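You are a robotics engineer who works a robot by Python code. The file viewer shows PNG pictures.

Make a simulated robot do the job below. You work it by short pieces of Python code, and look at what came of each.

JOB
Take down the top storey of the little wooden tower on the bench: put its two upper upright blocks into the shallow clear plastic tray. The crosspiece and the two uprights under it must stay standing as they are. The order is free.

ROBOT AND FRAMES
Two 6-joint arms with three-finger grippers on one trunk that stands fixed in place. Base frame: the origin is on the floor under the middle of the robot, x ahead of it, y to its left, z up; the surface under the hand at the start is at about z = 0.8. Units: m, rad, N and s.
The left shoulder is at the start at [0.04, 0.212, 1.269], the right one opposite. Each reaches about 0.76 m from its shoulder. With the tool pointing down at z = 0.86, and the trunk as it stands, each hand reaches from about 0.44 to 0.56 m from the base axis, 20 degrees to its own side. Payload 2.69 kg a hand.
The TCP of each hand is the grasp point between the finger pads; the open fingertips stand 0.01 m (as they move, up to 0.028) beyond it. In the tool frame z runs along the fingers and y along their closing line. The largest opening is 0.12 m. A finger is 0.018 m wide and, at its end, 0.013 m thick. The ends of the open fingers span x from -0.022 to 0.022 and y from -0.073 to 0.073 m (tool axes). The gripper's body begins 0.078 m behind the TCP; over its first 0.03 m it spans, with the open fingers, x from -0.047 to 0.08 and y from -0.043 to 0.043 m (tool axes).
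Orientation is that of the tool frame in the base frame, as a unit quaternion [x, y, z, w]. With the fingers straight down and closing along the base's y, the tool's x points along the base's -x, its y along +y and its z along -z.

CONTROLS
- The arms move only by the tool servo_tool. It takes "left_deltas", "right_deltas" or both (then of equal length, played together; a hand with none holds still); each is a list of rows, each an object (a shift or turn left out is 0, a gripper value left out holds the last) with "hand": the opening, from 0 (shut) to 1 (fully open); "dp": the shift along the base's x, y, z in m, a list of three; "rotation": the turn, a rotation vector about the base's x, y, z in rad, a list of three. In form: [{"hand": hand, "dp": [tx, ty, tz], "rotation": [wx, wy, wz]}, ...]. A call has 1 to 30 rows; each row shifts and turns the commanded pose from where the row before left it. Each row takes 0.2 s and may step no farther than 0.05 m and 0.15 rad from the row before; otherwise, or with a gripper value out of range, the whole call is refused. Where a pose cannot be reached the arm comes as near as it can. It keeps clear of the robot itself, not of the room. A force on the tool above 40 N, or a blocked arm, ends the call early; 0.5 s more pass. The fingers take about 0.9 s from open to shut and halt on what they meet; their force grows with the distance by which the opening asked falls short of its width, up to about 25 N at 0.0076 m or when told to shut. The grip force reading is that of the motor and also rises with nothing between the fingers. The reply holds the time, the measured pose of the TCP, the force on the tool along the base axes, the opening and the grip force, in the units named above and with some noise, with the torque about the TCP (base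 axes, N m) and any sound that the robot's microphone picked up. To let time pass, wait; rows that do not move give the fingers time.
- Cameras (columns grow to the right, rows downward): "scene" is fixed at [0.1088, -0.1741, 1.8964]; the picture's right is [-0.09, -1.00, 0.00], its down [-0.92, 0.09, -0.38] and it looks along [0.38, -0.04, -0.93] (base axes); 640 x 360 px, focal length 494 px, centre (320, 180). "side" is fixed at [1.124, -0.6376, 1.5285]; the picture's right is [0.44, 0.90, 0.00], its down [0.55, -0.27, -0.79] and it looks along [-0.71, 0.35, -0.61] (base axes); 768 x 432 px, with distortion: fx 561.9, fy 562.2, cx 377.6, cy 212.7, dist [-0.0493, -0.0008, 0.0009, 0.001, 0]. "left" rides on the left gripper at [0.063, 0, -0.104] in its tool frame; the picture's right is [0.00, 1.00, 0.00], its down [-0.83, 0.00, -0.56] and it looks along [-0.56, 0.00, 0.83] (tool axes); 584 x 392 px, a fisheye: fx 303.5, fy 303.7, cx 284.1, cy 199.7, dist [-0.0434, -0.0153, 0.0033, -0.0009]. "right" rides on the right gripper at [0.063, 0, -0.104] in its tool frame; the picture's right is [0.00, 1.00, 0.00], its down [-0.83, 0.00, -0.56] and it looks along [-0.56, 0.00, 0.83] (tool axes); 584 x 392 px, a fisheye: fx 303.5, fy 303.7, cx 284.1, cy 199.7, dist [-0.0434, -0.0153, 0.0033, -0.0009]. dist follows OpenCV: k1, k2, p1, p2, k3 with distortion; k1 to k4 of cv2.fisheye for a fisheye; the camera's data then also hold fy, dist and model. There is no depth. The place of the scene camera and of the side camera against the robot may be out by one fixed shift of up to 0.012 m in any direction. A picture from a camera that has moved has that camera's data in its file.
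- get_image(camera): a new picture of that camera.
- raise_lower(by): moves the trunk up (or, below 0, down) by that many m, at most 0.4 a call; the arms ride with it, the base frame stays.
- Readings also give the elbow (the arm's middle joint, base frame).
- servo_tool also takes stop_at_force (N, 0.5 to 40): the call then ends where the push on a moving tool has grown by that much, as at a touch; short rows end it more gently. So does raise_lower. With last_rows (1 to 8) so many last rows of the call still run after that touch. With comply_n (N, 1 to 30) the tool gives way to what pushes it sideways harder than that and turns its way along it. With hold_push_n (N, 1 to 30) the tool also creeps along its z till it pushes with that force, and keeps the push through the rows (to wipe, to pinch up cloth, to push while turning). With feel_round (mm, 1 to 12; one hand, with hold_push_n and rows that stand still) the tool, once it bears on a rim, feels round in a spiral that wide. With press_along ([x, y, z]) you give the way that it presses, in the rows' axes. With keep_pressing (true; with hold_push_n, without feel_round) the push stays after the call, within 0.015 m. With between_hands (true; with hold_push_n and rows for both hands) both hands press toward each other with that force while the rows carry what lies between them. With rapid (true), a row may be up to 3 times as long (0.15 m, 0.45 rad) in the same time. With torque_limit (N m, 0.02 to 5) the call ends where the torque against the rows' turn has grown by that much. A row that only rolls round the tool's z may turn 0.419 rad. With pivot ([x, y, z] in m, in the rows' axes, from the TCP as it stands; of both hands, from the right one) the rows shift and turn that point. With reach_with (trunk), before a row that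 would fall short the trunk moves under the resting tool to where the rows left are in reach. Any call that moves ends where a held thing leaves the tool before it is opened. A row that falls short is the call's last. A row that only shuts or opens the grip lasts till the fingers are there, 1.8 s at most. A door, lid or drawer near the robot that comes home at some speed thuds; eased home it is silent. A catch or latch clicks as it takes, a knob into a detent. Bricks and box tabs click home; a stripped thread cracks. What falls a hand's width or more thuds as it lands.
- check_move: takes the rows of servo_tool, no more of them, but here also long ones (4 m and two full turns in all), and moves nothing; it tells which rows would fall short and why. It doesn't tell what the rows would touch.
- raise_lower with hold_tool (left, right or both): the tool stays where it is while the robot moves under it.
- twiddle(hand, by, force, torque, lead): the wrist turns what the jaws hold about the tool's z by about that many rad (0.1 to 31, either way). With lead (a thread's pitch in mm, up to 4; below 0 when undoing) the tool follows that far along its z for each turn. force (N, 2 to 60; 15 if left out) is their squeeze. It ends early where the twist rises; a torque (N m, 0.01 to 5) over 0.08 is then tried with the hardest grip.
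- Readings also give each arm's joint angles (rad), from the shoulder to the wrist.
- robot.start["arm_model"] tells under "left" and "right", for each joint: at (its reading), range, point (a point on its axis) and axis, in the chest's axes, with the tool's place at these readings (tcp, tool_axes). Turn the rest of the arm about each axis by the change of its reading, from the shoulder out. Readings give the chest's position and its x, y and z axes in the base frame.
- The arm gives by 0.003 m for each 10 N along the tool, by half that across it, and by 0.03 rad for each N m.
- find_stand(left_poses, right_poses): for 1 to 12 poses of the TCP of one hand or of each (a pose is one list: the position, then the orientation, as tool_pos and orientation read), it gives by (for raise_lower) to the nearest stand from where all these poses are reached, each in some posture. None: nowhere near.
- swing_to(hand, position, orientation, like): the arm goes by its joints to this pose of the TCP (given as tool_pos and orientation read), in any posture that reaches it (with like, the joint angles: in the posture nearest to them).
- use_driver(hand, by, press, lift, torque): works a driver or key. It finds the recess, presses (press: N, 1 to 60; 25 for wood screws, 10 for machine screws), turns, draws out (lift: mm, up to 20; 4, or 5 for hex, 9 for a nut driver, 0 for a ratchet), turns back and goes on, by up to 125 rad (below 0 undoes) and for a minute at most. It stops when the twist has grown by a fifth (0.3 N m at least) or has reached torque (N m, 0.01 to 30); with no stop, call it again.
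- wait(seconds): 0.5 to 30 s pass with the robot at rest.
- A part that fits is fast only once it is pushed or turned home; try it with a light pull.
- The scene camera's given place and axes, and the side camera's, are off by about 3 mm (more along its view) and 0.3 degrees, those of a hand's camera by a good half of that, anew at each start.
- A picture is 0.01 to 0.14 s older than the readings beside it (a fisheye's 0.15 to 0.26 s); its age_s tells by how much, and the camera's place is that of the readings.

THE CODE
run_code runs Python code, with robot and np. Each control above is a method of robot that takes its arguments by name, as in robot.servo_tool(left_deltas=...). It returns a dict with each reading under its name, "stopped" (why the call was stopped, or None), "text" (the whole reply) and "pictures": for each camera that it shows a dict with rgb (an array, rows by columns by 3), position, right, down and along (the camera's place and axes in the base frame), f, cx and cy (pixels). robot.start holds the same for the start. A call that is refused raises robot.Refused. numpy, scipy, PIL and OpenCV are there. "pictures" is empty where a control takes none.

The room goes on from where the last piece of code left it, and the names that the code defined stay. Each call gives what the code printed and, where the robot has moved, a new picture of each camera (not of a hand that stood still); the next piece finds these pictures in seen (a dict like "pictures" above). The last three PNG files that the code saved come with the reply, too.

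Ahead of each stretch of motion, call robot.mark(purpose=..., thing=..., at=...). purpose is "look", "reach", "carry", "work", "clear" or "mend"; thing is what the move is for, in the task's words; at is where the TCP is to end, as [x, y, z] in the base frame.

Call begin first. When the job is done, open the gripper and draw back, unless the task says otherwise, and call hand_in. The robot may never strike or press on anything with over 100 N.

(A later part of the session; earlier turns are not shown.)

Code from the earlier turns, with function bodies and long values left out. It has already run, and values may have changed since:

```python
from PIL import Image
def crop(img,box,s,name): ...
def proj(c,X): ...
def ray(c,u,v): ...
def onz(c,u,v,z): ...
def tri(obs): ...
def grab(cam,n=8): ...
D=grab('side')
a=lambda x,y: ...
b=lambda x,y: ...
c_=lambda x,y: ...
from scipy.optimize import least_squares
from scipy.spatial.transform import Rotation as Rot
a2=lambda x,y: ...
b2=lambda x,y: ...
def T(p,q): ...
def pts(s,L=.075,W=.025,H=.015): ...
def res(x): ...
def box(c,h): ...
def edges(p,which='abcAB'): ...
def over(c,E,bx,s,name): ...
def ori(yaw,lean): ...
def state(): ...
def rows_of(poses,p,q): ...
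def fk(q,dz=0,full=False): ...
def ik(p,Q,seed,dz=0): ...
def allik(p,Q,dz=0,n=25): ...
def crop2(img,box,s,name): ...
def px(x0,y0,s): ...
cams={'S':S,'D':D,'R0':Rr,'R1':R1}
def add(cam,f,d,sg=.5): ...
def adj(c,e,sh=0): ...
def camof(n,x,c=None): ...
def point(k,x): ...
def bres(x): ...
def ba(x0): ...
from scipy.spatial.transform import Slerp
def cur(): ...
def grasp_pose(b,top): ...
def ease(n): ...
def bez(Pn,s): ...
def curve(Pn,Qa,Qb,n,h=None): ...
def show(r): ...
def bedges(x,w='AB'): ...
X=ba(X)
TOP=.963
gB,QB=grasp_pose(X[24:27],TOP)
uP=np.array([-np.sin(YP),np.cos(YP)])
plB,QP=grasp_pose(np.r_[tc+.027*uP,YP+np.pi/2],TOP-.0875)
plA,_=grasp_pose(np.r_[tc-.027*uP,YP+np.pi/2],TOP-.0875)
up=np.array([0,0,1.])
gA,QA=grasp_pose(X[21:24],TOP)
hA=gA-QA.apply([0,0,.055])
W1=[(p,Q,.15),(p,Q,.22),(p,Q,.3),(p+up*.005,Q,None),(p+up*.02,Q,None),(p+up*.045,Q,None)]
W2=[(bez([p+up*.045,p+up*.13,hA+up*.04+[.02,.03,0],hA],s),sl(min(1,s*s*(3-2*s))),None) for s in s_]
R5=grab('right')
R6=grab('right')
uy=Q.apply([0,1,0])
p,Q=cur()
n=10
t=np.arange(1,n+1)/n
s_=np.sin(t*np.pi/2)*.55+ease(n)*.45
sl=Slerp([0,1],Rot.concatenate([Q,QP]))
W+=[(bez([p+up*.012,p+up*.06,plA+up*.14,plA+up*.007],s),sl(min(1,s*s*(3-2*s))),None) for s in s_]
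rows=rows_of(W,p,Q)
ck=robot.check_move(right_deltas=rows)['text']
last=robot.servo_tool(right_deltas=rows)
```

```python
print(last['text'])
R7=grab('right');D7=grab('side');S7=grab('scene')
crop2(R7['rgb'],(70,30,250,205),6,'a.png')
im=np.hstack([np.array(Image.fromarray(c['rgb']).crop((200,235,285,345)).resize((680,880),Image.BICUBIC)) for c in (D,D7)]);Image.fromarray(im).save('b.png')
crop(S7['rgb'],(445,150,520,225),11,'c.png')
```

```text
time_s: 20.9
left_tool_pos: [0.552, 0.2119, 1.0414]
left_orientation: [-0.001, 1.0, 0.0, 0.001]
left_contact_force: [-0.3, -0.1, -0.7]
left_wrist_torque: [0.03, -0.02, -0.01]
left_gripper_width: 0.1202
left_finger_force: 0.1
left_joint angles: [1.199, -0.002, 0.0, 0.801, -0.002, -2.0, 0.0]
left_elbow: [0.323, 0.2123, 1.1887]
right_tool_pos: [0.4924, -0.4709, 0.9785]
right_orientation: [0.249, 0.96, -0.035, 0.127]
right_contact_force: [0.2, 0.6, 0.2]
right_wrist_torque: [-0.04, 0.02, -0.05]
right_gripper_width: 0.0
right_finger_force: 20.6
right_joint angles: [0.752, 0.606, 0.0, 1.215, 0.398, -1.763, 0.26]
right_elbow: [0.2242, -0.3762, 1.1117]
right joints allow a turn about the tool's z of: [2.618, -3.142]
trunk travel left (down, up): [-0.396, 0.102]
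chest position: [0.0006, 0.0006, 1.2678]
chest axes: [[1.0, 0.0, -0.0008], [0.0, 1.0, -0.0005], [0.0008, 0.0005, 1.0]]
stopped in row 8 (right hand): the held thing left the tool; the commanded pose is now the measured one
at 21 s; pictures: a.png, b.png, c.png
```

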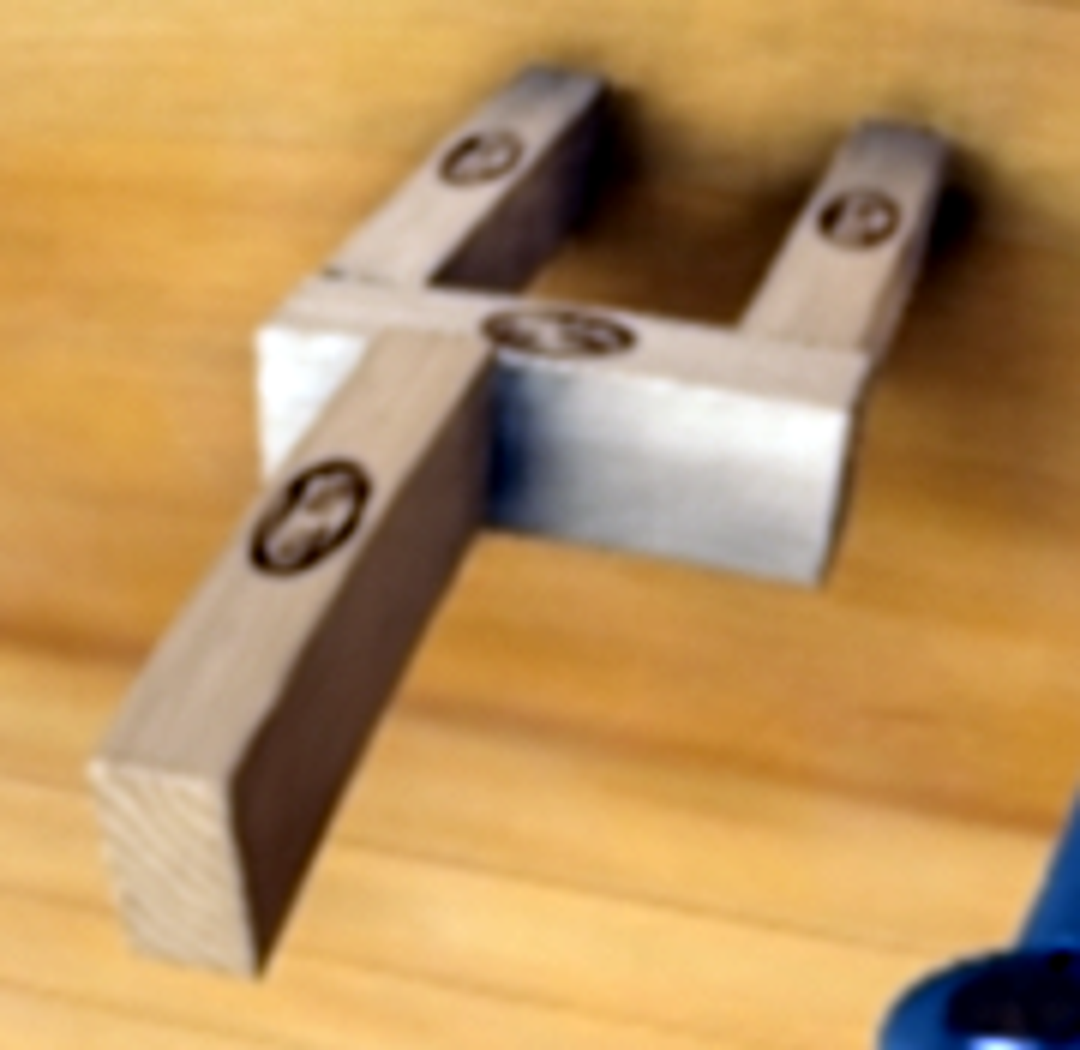

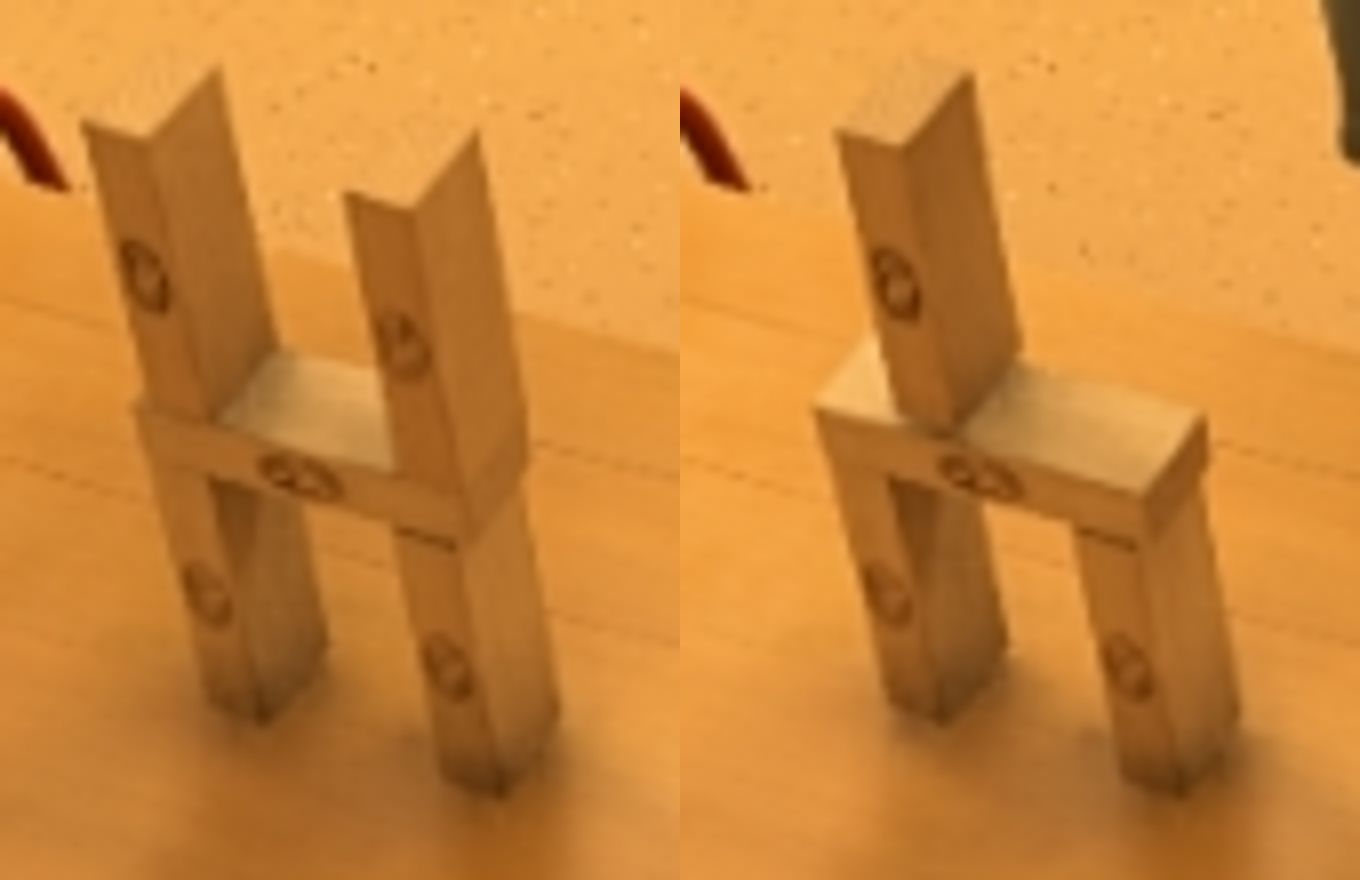

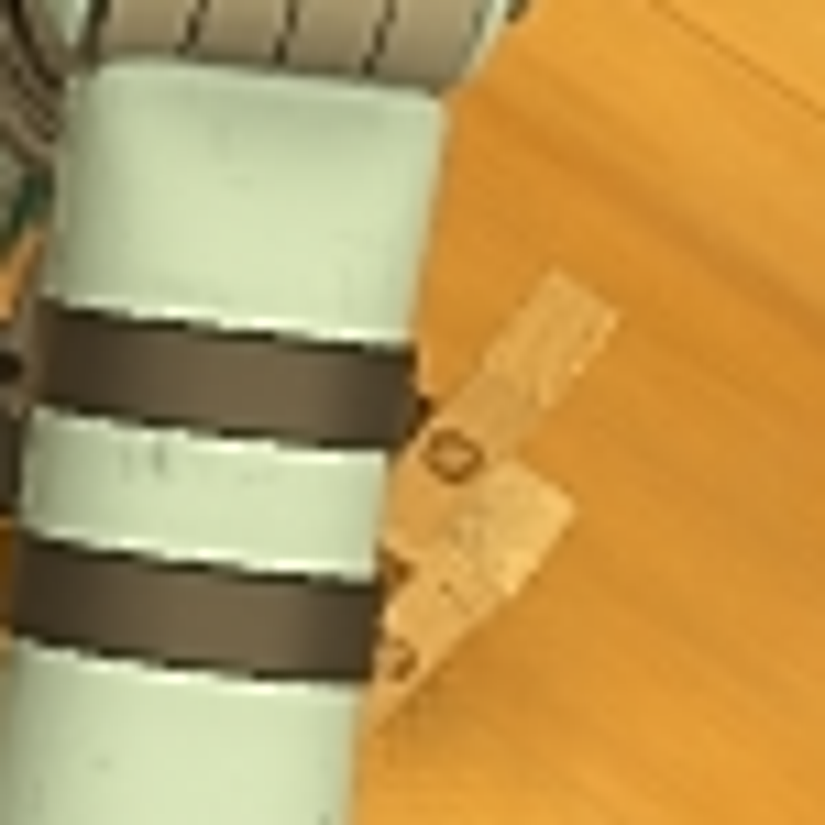

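```python
def fitblock(obs,b0):
    def r(b):
        x=X.copy();x[21:24]=b
        return np.concatenate([proj(c,point(k,x))[0]-f(*uv) for c,f,d in obs for k,uv in d.items()])
    s=least_squares(r,b0,x_scale=.001);print(s.x,s.fun.round(1));return s.x
bA=fitblock([(camof('R',X,R7),px(70,30,6),{('A',-1,-1,0):(88,760),('A',1,-1,0):(228,778),('A',1,1,0):(260,982),('A',-1,1,0):(132,960),('A',1,-1,1):(496,347),('A',-1,-1,1):(379,328),('A',1,1,1):(483,526)}),
 (camof('D',X,D7),px(200,235,8),{('A',-1,1,0):(835-680,129),('A',1,1,0):(902-680,148),('A',1,-1,0):(972-680,68)}),
 (camof('S',X,S7),px(445,150,11),{('A',-1,1,0):(622,314),('A',1,1,0):(556,266)})],X[21:24])
X2=X.copy();X2[21:24]=bA
DEEP=.008
gA,QA=grasp_pose(bA,TOP-DEEP);hA=gA-QA.apply([0,0,.063])
p,Q=cur()
W=curve([p,p+up*.05+[-.005,-.01,0],hA+up*.025,hA],Q,QA,7,(0,.3))
for w in W:print(w[0],w[2])
rows=rows_of(W,p,Q)
ck=robot.check_move(right_deltas=rows)['text'];print(ck);assert 'every row' in ck
assert np.linalg.norm(bA[:2]-X[21:23])<.025
robot.mark(purpose='mend',thing='right upper upright block',at=gA.tolist())
last=robot.servo_tool(right_deltas=rows);show(last);print(hA,QA.as_quat())
R8=grab('right')
over(camof('R',X,R8),bedges(X2,'A'),(200,30,380,200),6,'a.png');crop2(R8['rgb'],(200,30,380,200),6,'b.png')
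```

```text
[ 0.4533 -0.5625  0.8078] [-0.3 -0.3 -1.3  0.4  0.2 -1.9  0.7 -2.5  1.1  0.2  2.1  1.4  3.  -1.3
 -2.3  1.2 -2.1  0.8 -2.8  0.7  1.9 -0.4  1.6 -0.2]
[ 0.4912 -0.4731  0.9864] 0.049999999999999996
[ 0.485  -0.4827  1.0036] 0.09999999999999999
[ 0.472  -0.502   1.0192] 0.15
[ 0.456  -0.525   1.0264] 0.19999999999999998
[ 0.4441 -0.5419  1.0241] 0.25
[ 0.4395 -0.5483  1.0172] 0.3
[ 0.4391 -0.5489  1.0134] 0.3
every row is in reach
{'stopped': None, 'time_s': 23.0, 'right_tool_pos': [0.4395, -0.5493, 1.0146], 'right_orientation': [0.37, 0.92, -0.048, 0.121], 'right_contact_force': [0.9, -0.5, 0.5], 'right_wrist_torque': [0.04, 0.04, 0.0], 'right_gripper_width': 0.0363, 'right_finger_force': 0.1, 'right_joint angles': [0.716, 0.84, 0.0, 1.23, 0.555, -1.803, 0.442], 'right_elbow': [0.1898, -0.4295, 1.1393]} ["right joints allow a turn about the tool's z of: [2.443, -3.316]", 'chest position: [0.0001, 0.0004, 1.2685]']
[ 0.4391 -0.5489  1.0134] [ 0.3691  0.9202 -0.0486  0.1211]
at 23 s; pictures: scene, right, side, a.png, b.png
```

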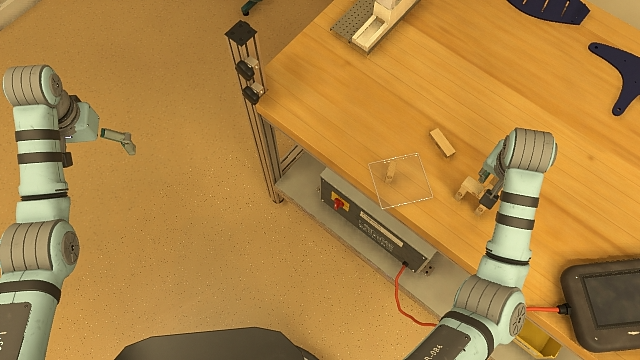

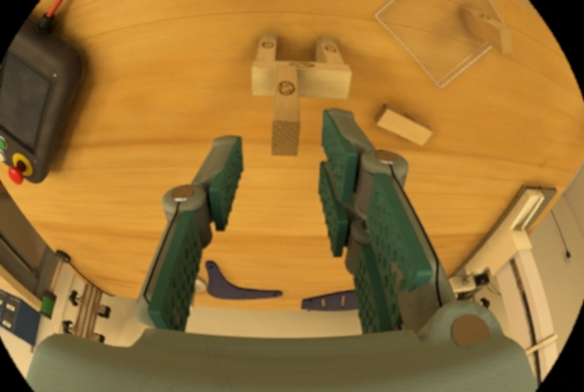

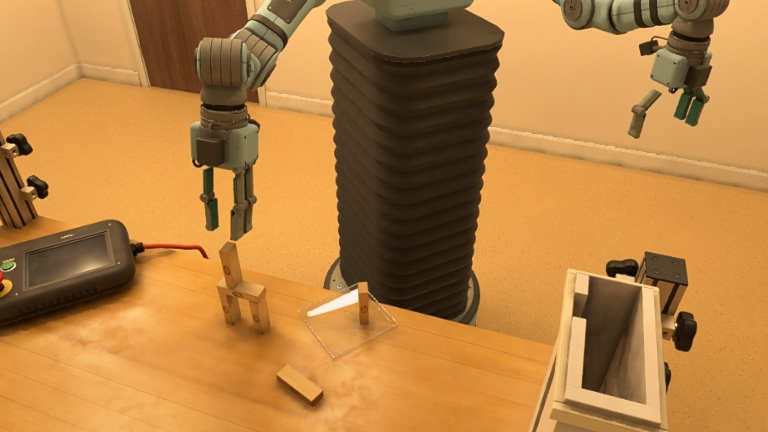

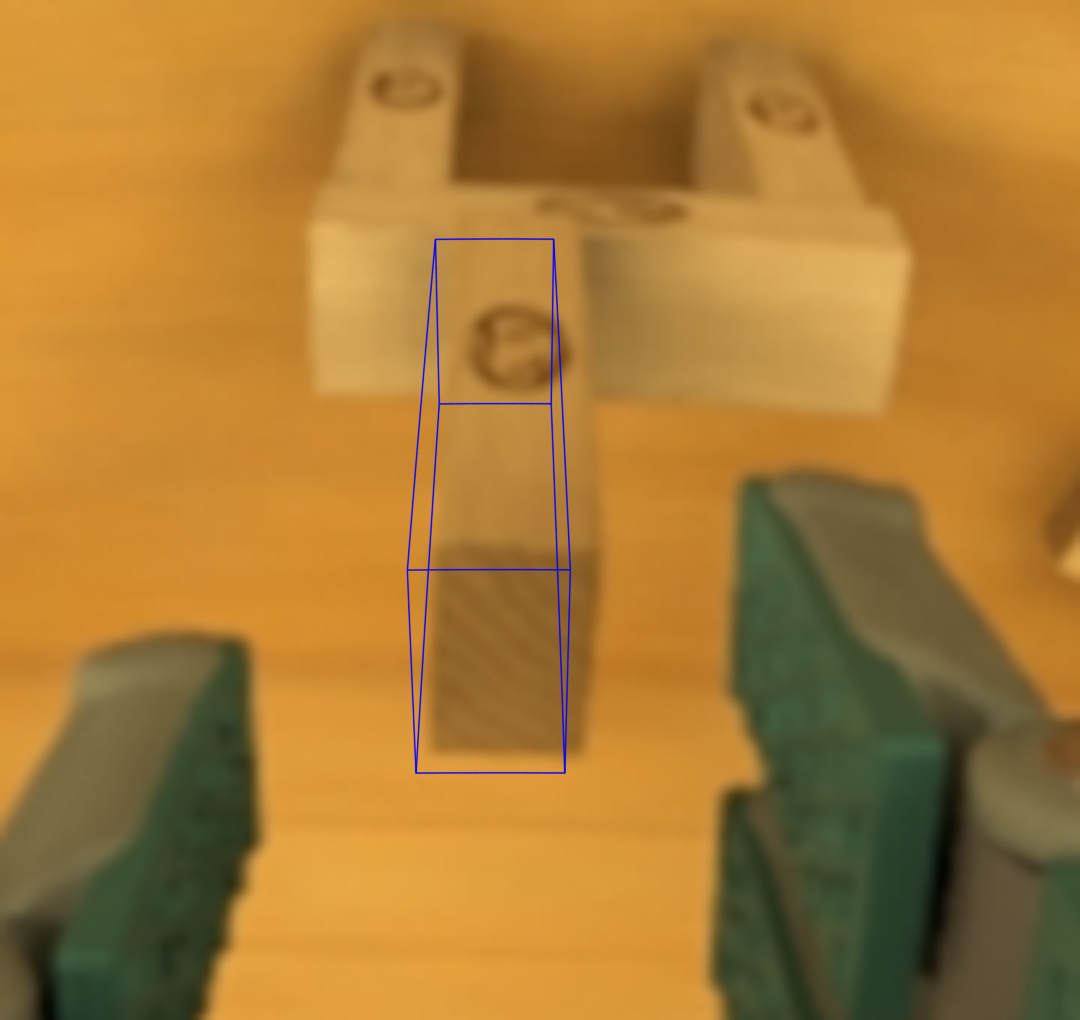

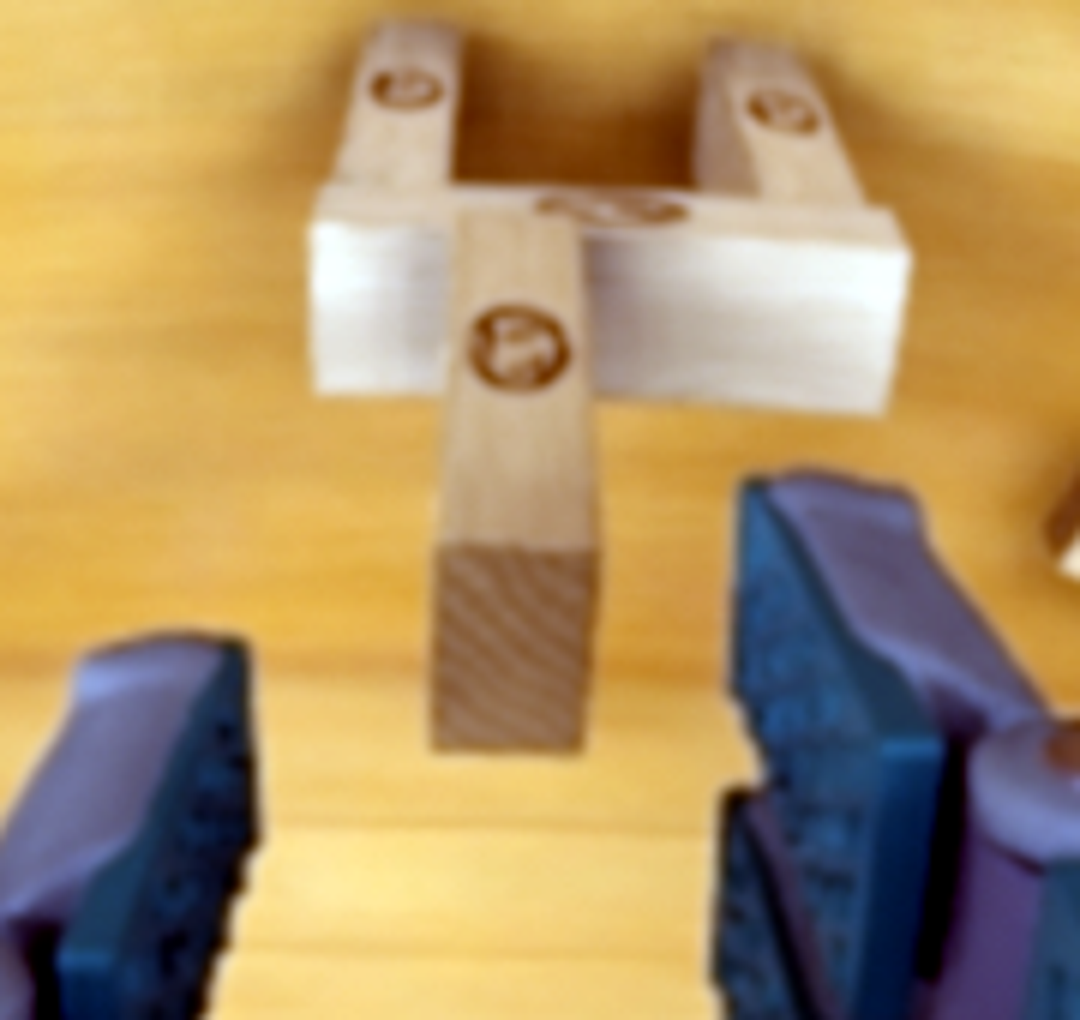

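```python
bA=fitblock([(camof('R',X,R8),px(200,30,6),{('A',-1,-1,0):(435,542),('A',1,-1,0):(601,549),('A',1,1,0):(584,756),('A',-1,1,0):(432,752),('A',1,-1,1):(578,216),('A',-1,-1,1):(458,211)})],bA)
X2[21:24]=bA
gA,QA=grasp_pose(bA,TOP-DEEP)
# keep the pads' middle on the block's axis at the deeper grip
gA=gA-np.array([np.sin(bA[2]),-np.cos(bA[2]),0])*-.0005
p,Q=cur()
rows=rows_of(curve([p,gA-QA.apply([0,0,.035]),gA],Q,QA,6),p,Q)
last=robot.servo_tool(right_deltas=rows);show(last);print(gA,QA.as_quat())
R9=grab('right')
crop2(R9['rgb'],(170,70,390,280),5,'b.png')
crop(grab('side')['rgb'],(190,190,310,345),6,'a.png')
```

```text
[ 0.4529 -0.5589  0.7673] [ 0.3 -0.2  0.1 -0.4 -0.2 -0.5  0.1 -0.6 -0.4  0.9 -0.2  1. ]
{'stopped': None, 'time_s': 24.6, 'right_tool_pos': [0.4512, -0.5567, 0.9523], 'right_orientation': [0.386, 0.913, -0.051, 0.119], 'right_contact_force': [0.8, 0.0, 0.0], 'right_wrist_torque': [0.0, 0.01, -0.04], 'right_gripper_width': 0.0363, 'right_finger_force': 0.1, 'right_joint angles': [0.698, 0.761, 0.0, 1.03, 0.471, -1.602, 0.407], 'right_elbow': [0.1998, -0.4148, 1.1259]} ["right joints allow a turn about the tool's z of: [2.443, -3.316]", 'chest position: [0.0002, 0.0005, 1.2685]']
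[ 0.4509 -0.5568  0.9526] [ 0.3877  0.9125 -0.051   0.1201]
at 25 s; pictures: scene, right, side, b.png, a.png
```

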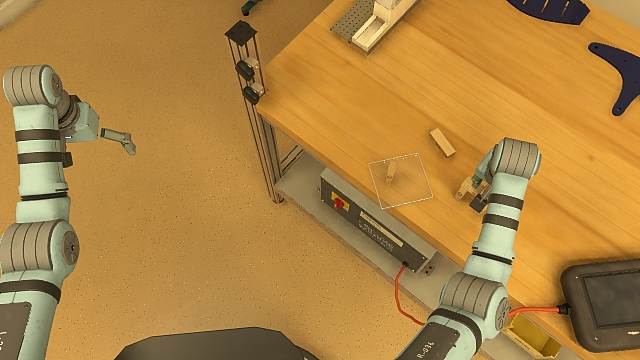

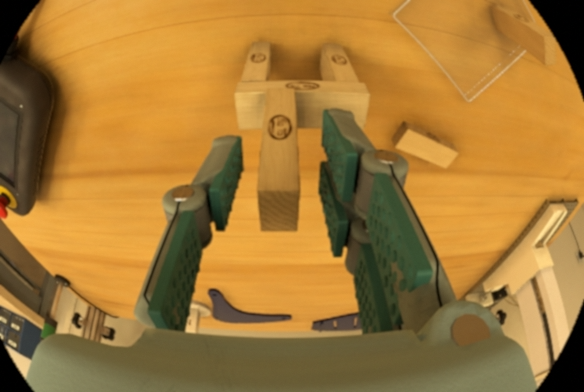

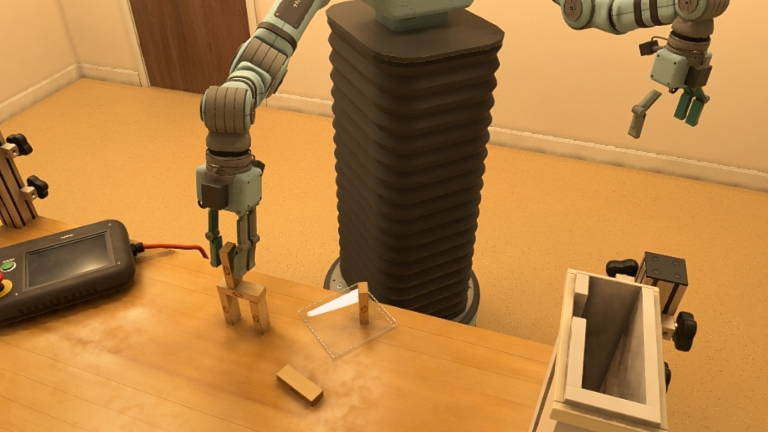

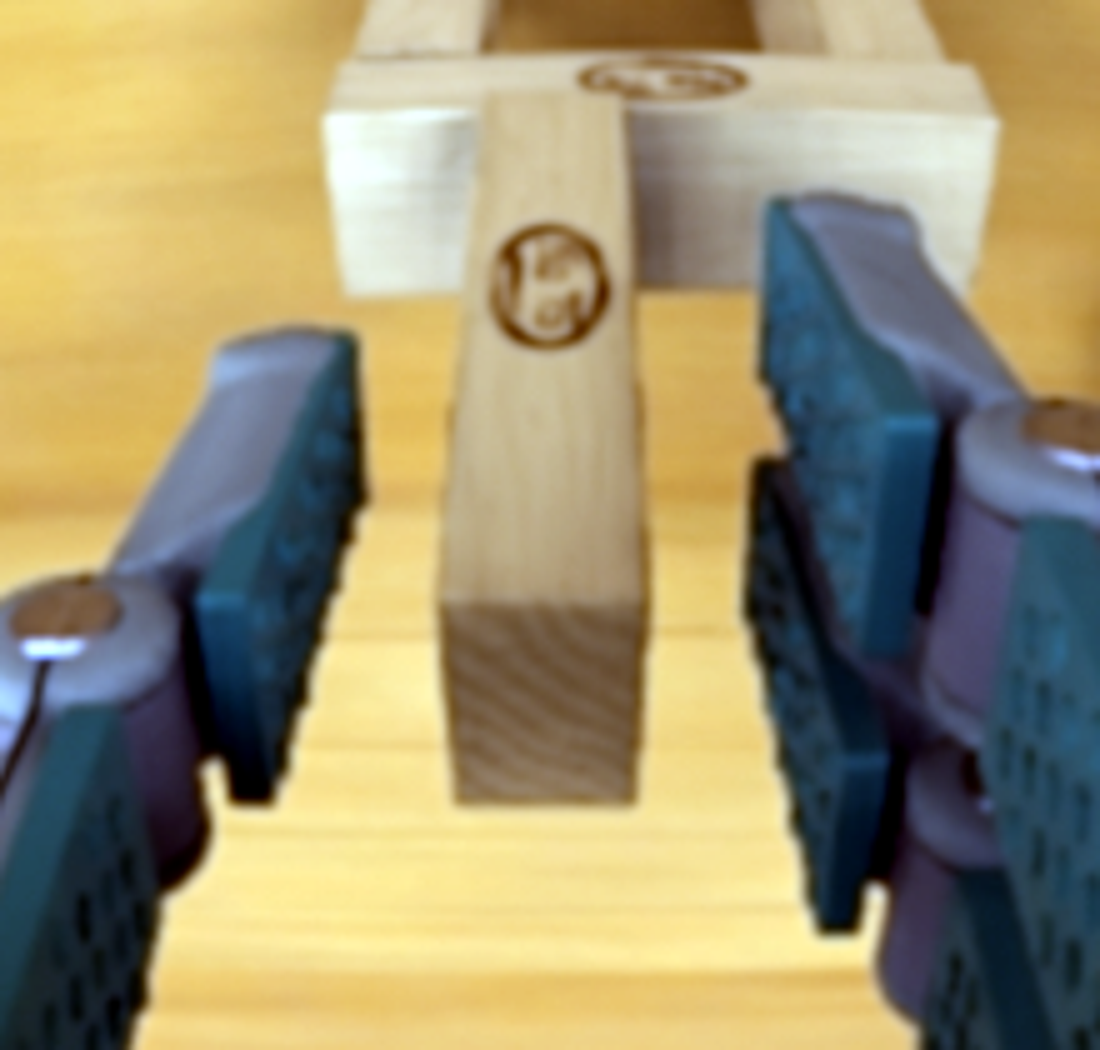

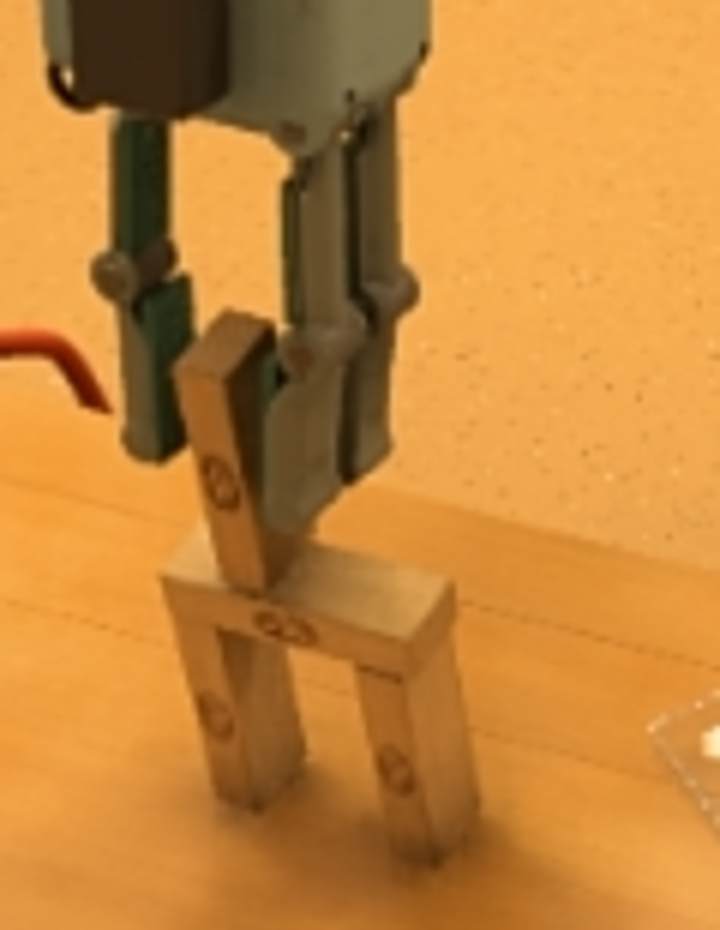

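```python
p,Q=cur();uy=Q.apply([0,1,0])
last=robot.servo_tool(right_deltas=[{'hand':.22,'dp':(uy*-.0008).tolist()},{'hand':.165},{'hand':.125},{'hand':.085},{'hand':.0}]);show(last)
assert last['stopped'] is None and .012<last['right_gripper_width']<.018 and last['right_finger_force']>8
Ra=grab('right',2);gripA=cur()
plA2=plA-up*DEEP
robot.mark(purpose='carry',thing='right upper upright block',at=plA2.tolist())
last=robot.servo_tool(right_deltas=[{'dp':[0,0,z]} for z in(.002,.005,.006,.003)]);show(last)
Rb=grab('right',2)
Image.fromarray(np.hstack([np.array(Image.fromarray(c['rgb']).crop((200,30,380,260)).resize((720,920),Image.BICUBIC)) for c in (Ra,Rb)])).save('a.png')
crop(grab('side')['rgb'],(190,190,310,345),6,'b.png')
```

```text
{'stopped': None, 'time_s': 26.5, 'right_tool_pos': [0.4516, -0.5569, 0.9524], 'right_orientation': [0.386, 0.913, -0.052, 0.117], 'right_contact_force': [-0.1, 0.1, 0.2], 'right_mean force': [-0.23, 0.0, 0.38], 'right_wrist_torque': [-0.01, 0.03, 0.02], 'right_gripper_width': 0.0151, 'right_finger_force': 24.9, 'right_joint angles': [0.698, 0.763, 0.0, 1.03, 0.475, -1.604, 0.407], 'right_elbow': [0.1972, -0.4165, 1.1252]} ["right joints allow a turn about the tool's z of: [2.443, -3.316]", 'chest position: [0.0001, 0.0005, 1.2685]']
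{'stopped': None, 'time_s': 27.7, 'right_tool_pos': [0.4506, -0.5554, 0.9676], 'right_orientation': [0.387, 0.913, -0.051, 0.118], 'right_contact_force': [-0.5, -0.3, 0.6], 'right_wrist_torque': [-0.01, 0.0, 0.0], 'right_gripper_width': 0.0151, 'right_finger_force': 25.0, 'right_joint angles': [0.714, 0.777, 0.0, 1.066, 0.48, -1.653, 0.414], 'right_elbow': [0.2002, -0.4194, 1.1302]} ["right joints allow a turn about the tool's z of: [2.443, -3.316]", 'chest position: [0.0003, 0.0004, 1.2684]']
at 28 s; pictures: scene, right, side, a.png, b.png
```

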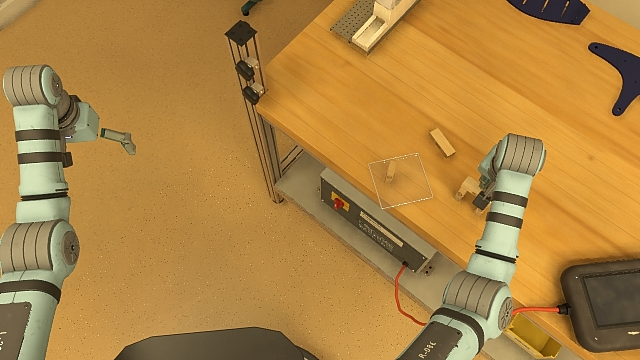

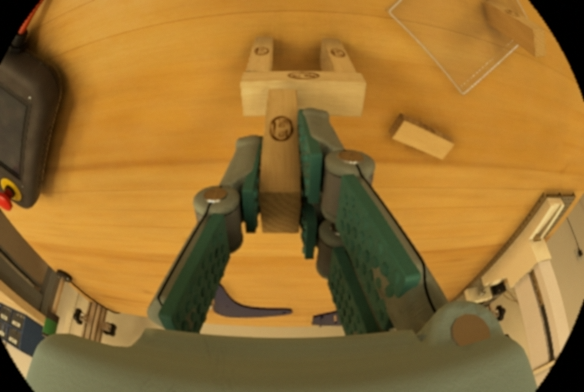

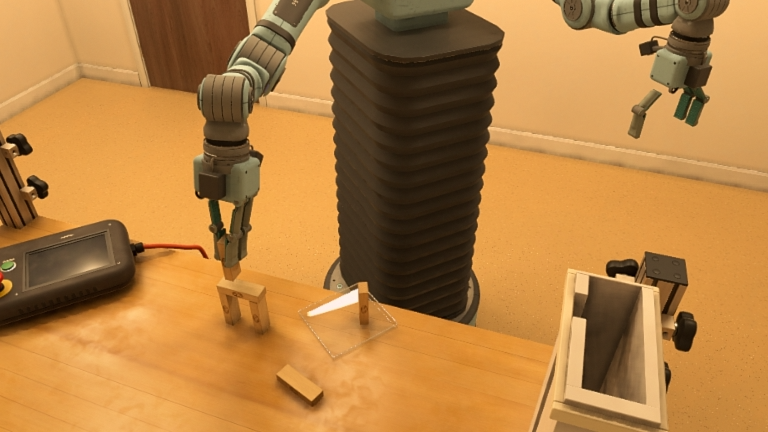

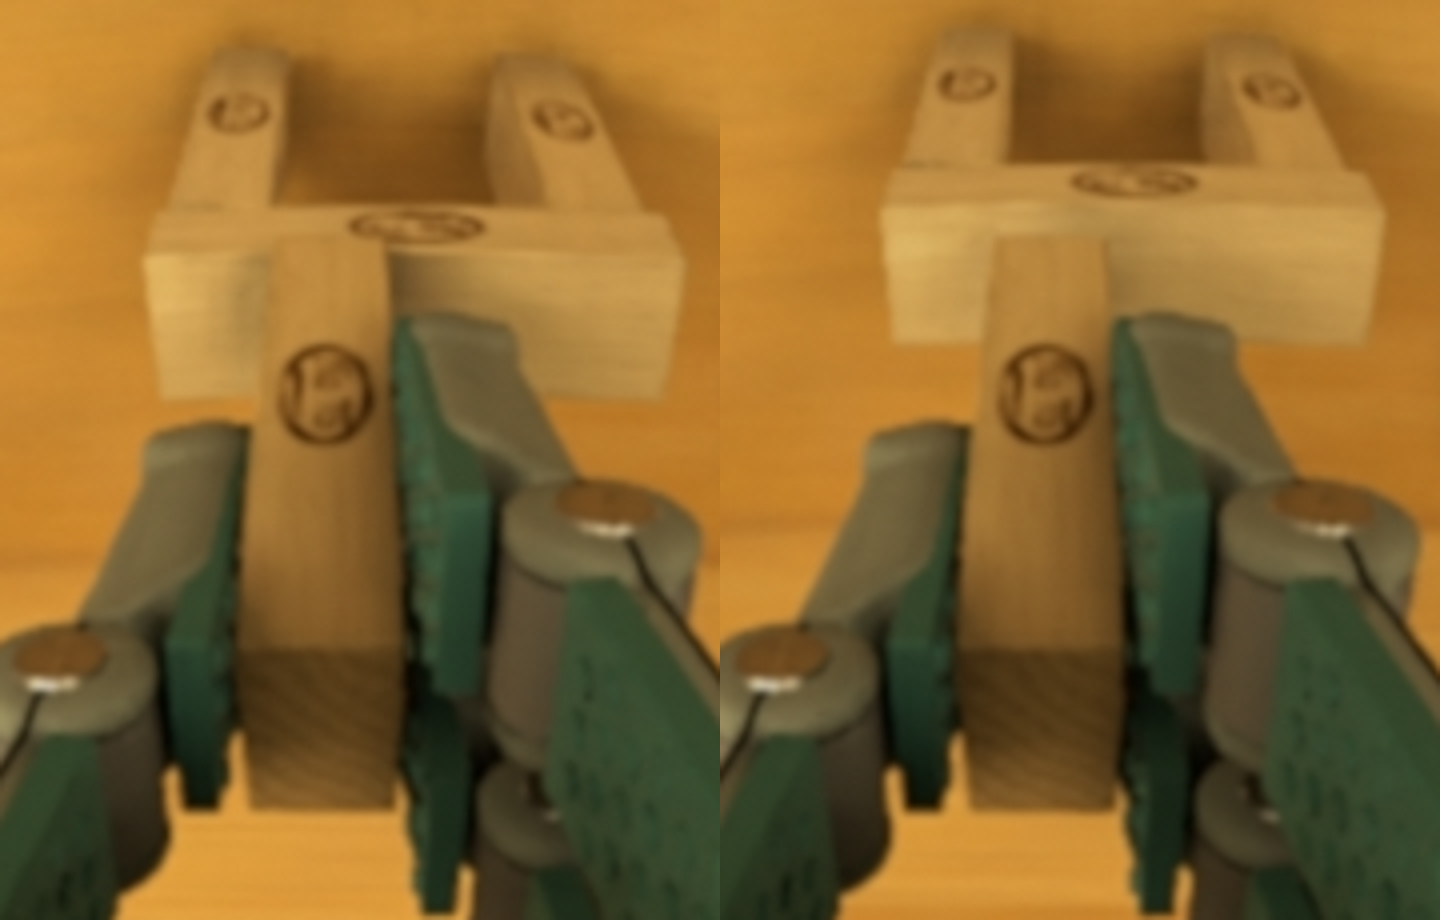

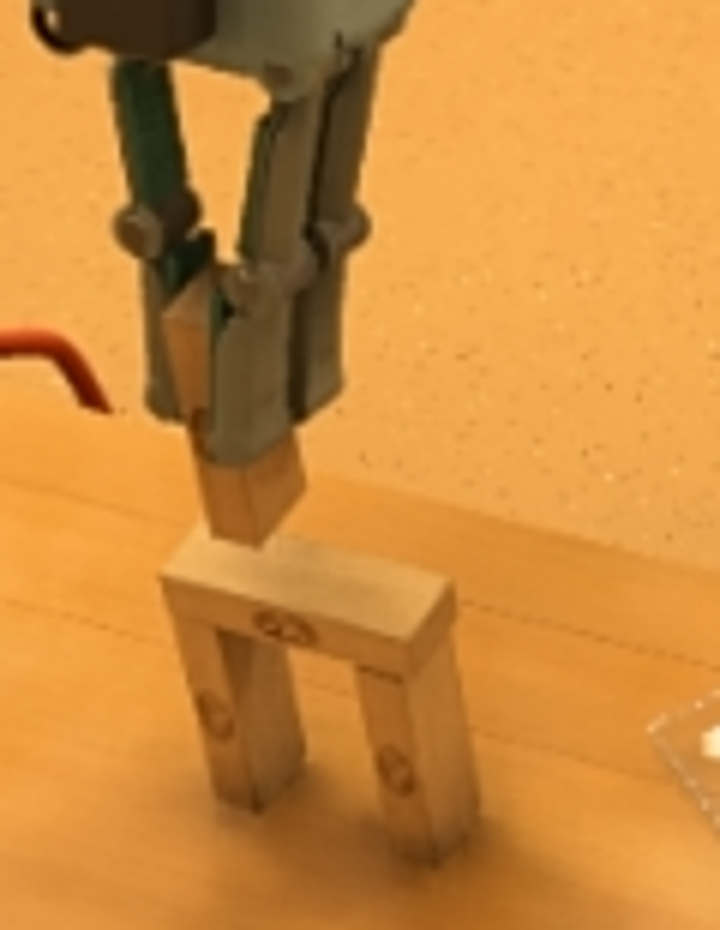

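```python
plA2=plA-up*DEEP-np.r_[uP,0]*.004
p,Q=cur()
W=curve([p,p+[-.005,.05,.025],plA2+up*.125,plA2+up*.007],Q,QP,11)
rows=rows_of(W,p,Q)
for w,r_ in zip(W,rows): print(w[0],np.linalg.norm(r_['dp']).round(3),np.linalg.norm(r_['rotation']).round(3))
for w in W: assert w[0][2]-gripA[0][2]>.014 or np.linalg.norm(w[0][:2]-gB[:2])>.05
ck=robot.check_move(right_deltas=rows)['text'];print(ck);assert 'every row' in ck
robot.mark(purpose='carry',thing='right upper upright block',at=plA2.tolist())
last=robot.servo_tool(right_deltas=rows);show(last);print(plA2,QP.as_quat())
crop(grab('side')['rgb'],(190,210,410,380),6,'b.png')
crop(grab('right',2)['rgb'],(200,30,450,260),4,'a.png')
```

```text
[ 0.4504 -0.5519  0.9693] 0.004 0.011
[ 0.4509 -0.5418  0.9735] 0.011 0.029
[ 0.4545 -0.526   0.978 ] 0.017 0.043
[ 0.4626 -0.5058  0.9803] 0.022 0.053
[ 0.4747 -0.4839  0.9775] 0.025 0.059
[ 0.4885 -0.4632  0.9674] 0.027 0.061
[ 0.501  -0.4465  0.9495] 0.027 0.059
[ 0.51   -0.4355  0.9257] 0.028 0.053
[ 0.5147 -0.4302  0.9003] 0.026 0.043
[ 0.5161 -0.4286  0.8801] 0.02 0.029
[ 0.5162 -0.4285  0.8721] 0.008 0.011
every row is in reach
{'stopped': None, 'time_s': 30.6, 'right_tool_pos': [0.5163, -0.4298, 0.8729], 'right_orientation': [0.174, 0.976, -0.023, 0.132], 'right_contact_force': [0.6, 0.1, -0.9], 'right_wrist_torque': [0.02, 0.02, 0.0], 'right_gripper_width': 0.0151, 'right_finger_force': 24.5, 'right_joint angles': [0.696, 0.45, 0.0, 0.942, 0.321, -1.419, 0.093], 'right_elbow': [0.2314, -0.3412, 1.0841]} ["right joints allow a turn about the tool's z of: [2.793, -2.967]", 'chest position: [0.0002, 0.0006, 1.2685]']
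[ 0.5162 -0.4285  0.8651] [ 0.1726  0.9763 -0.0227  0.1285]
at 31 s; pictures: scene, right, side, b.png, a.png
```

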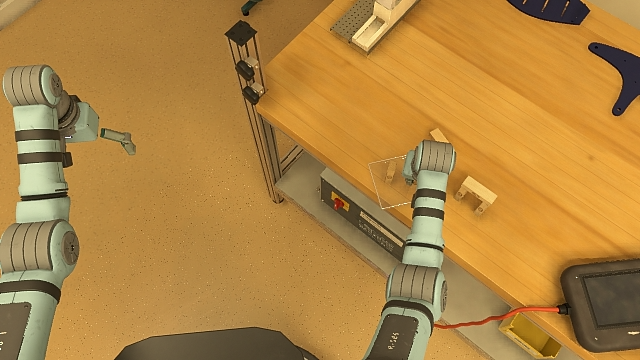

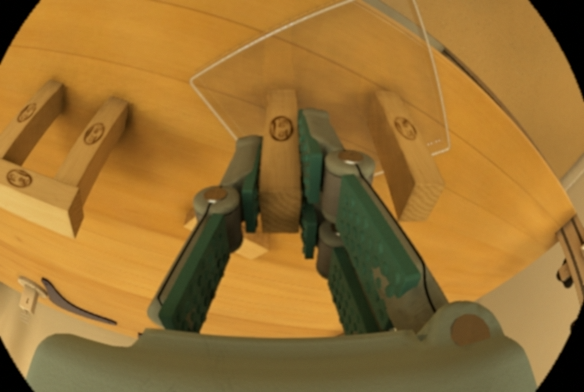

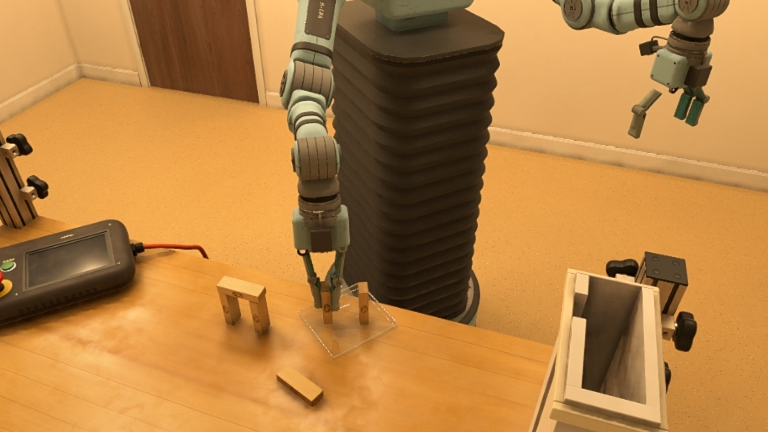

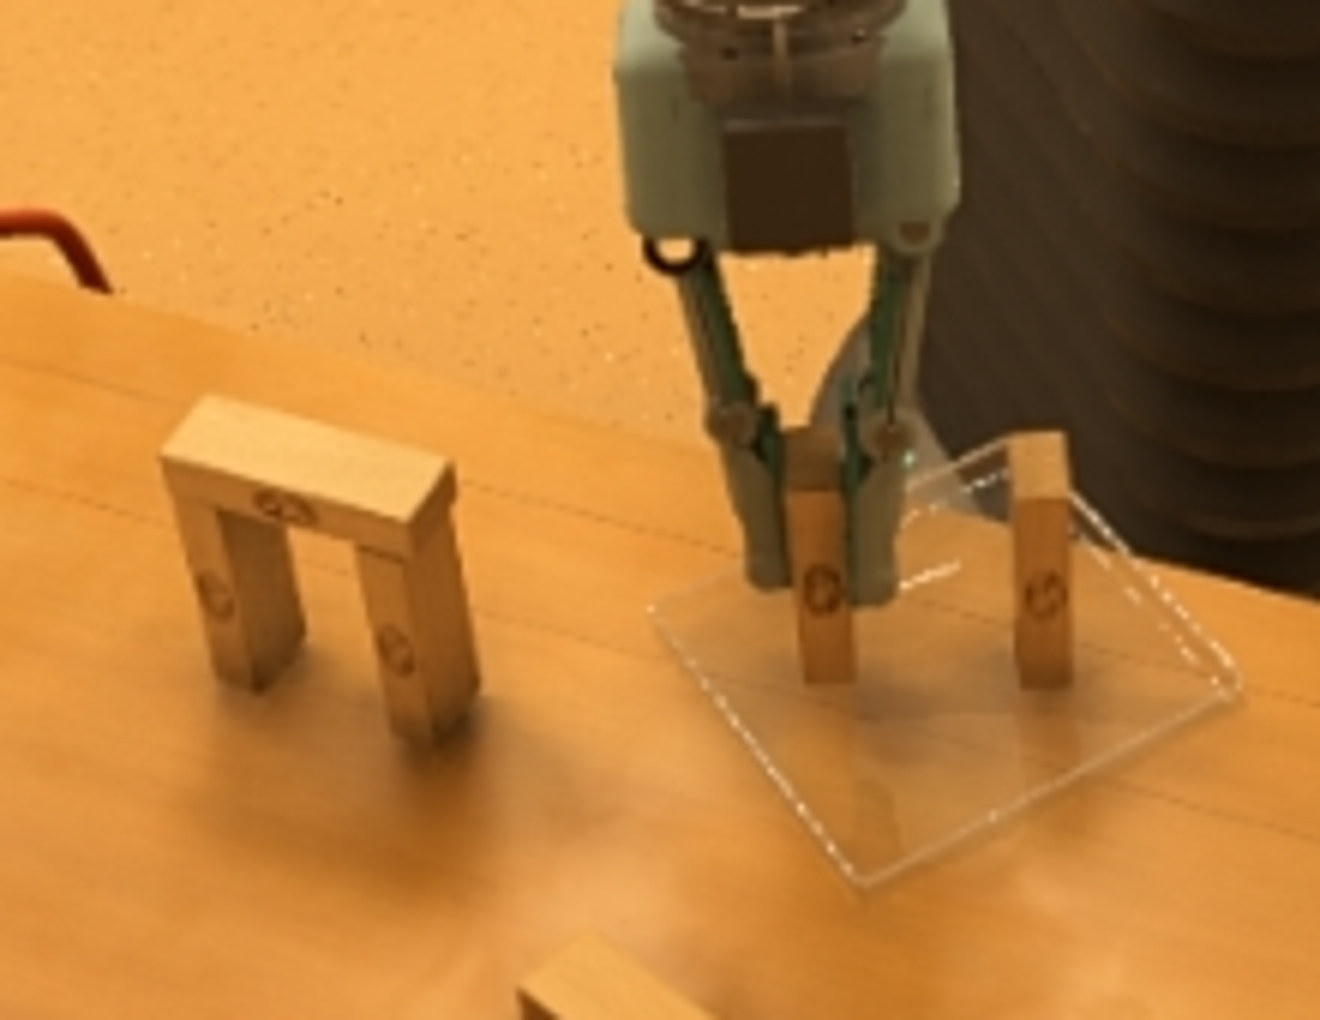

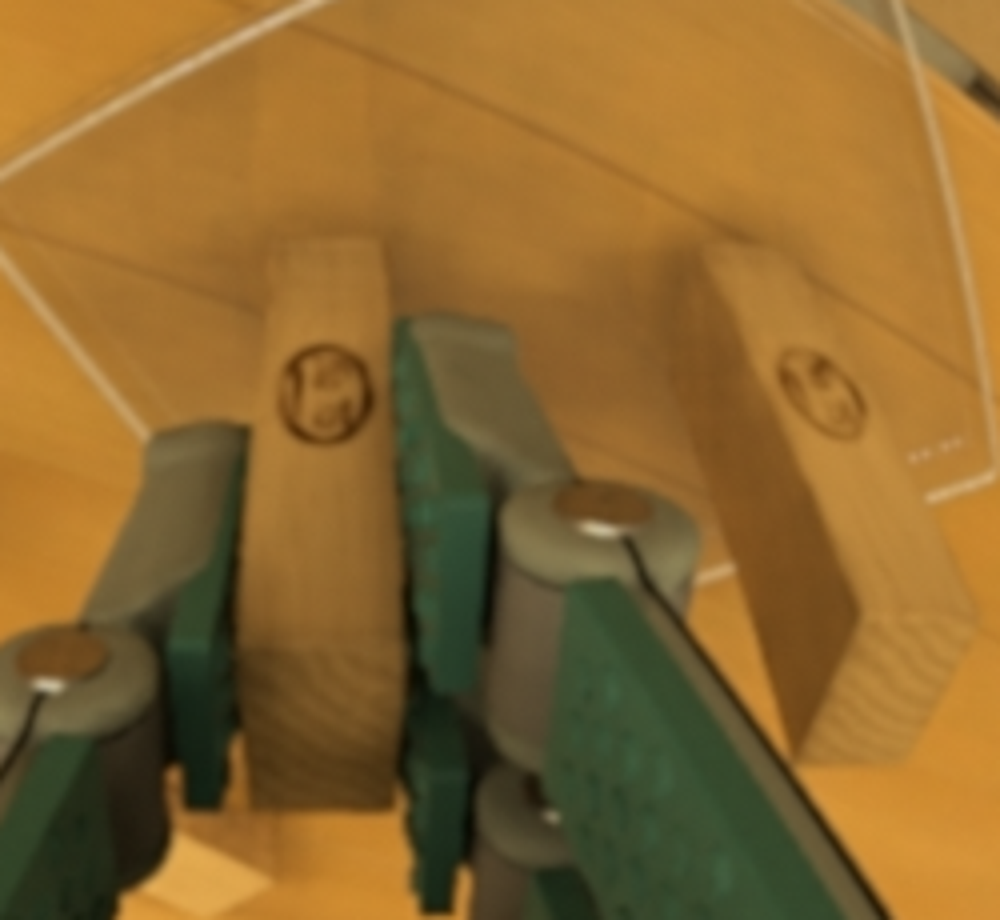

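```python
last=robot.servo_tool(right_deltas=[{'dp':[0,0,-.0015]}]*9,stop_at_force=2.0);show(last)
crop(grab('side')['rgb'],(290,255,410,370),8,'b.png')
```

```text
{'stopped': "stopped in row 6 (right hand): the force on the tool changed by as much as was asked; the commanded pose now lies on the row's line, as far along as the tool got", 'time_s': 32.3, 'right_tool_pos': [0.5153, -0.4293, 0.8663], 'right_orientation': [0.174, 0.976, -0.023, 0.132], 'right_contact_force': [-0.9, 0.3, 0.8], 'right_wrist_torque': [0.03, 0.01, 0.0], 'right_gripper_width': 0.0151, 'right_finger_force': 25.0, 'right_joint angles': [0.7, 0.445, 0.0, 0.916, 0.314, -1.395, 0.087], 'right_elbow': [0.233, -0.3363, 1.0835]} ["right joints allow a turn about the tool's z of: [2.793, -2.967]", 'chest position: [0.0002, 0.0005, 1.2684]', "stopped in row 6 (right hand): the force on the tool changed by as much as was asked; the commanded pose now lies on the row's line, as far along as the tool got"]
at 32 s; pictures: scene, right, side, b.png
```

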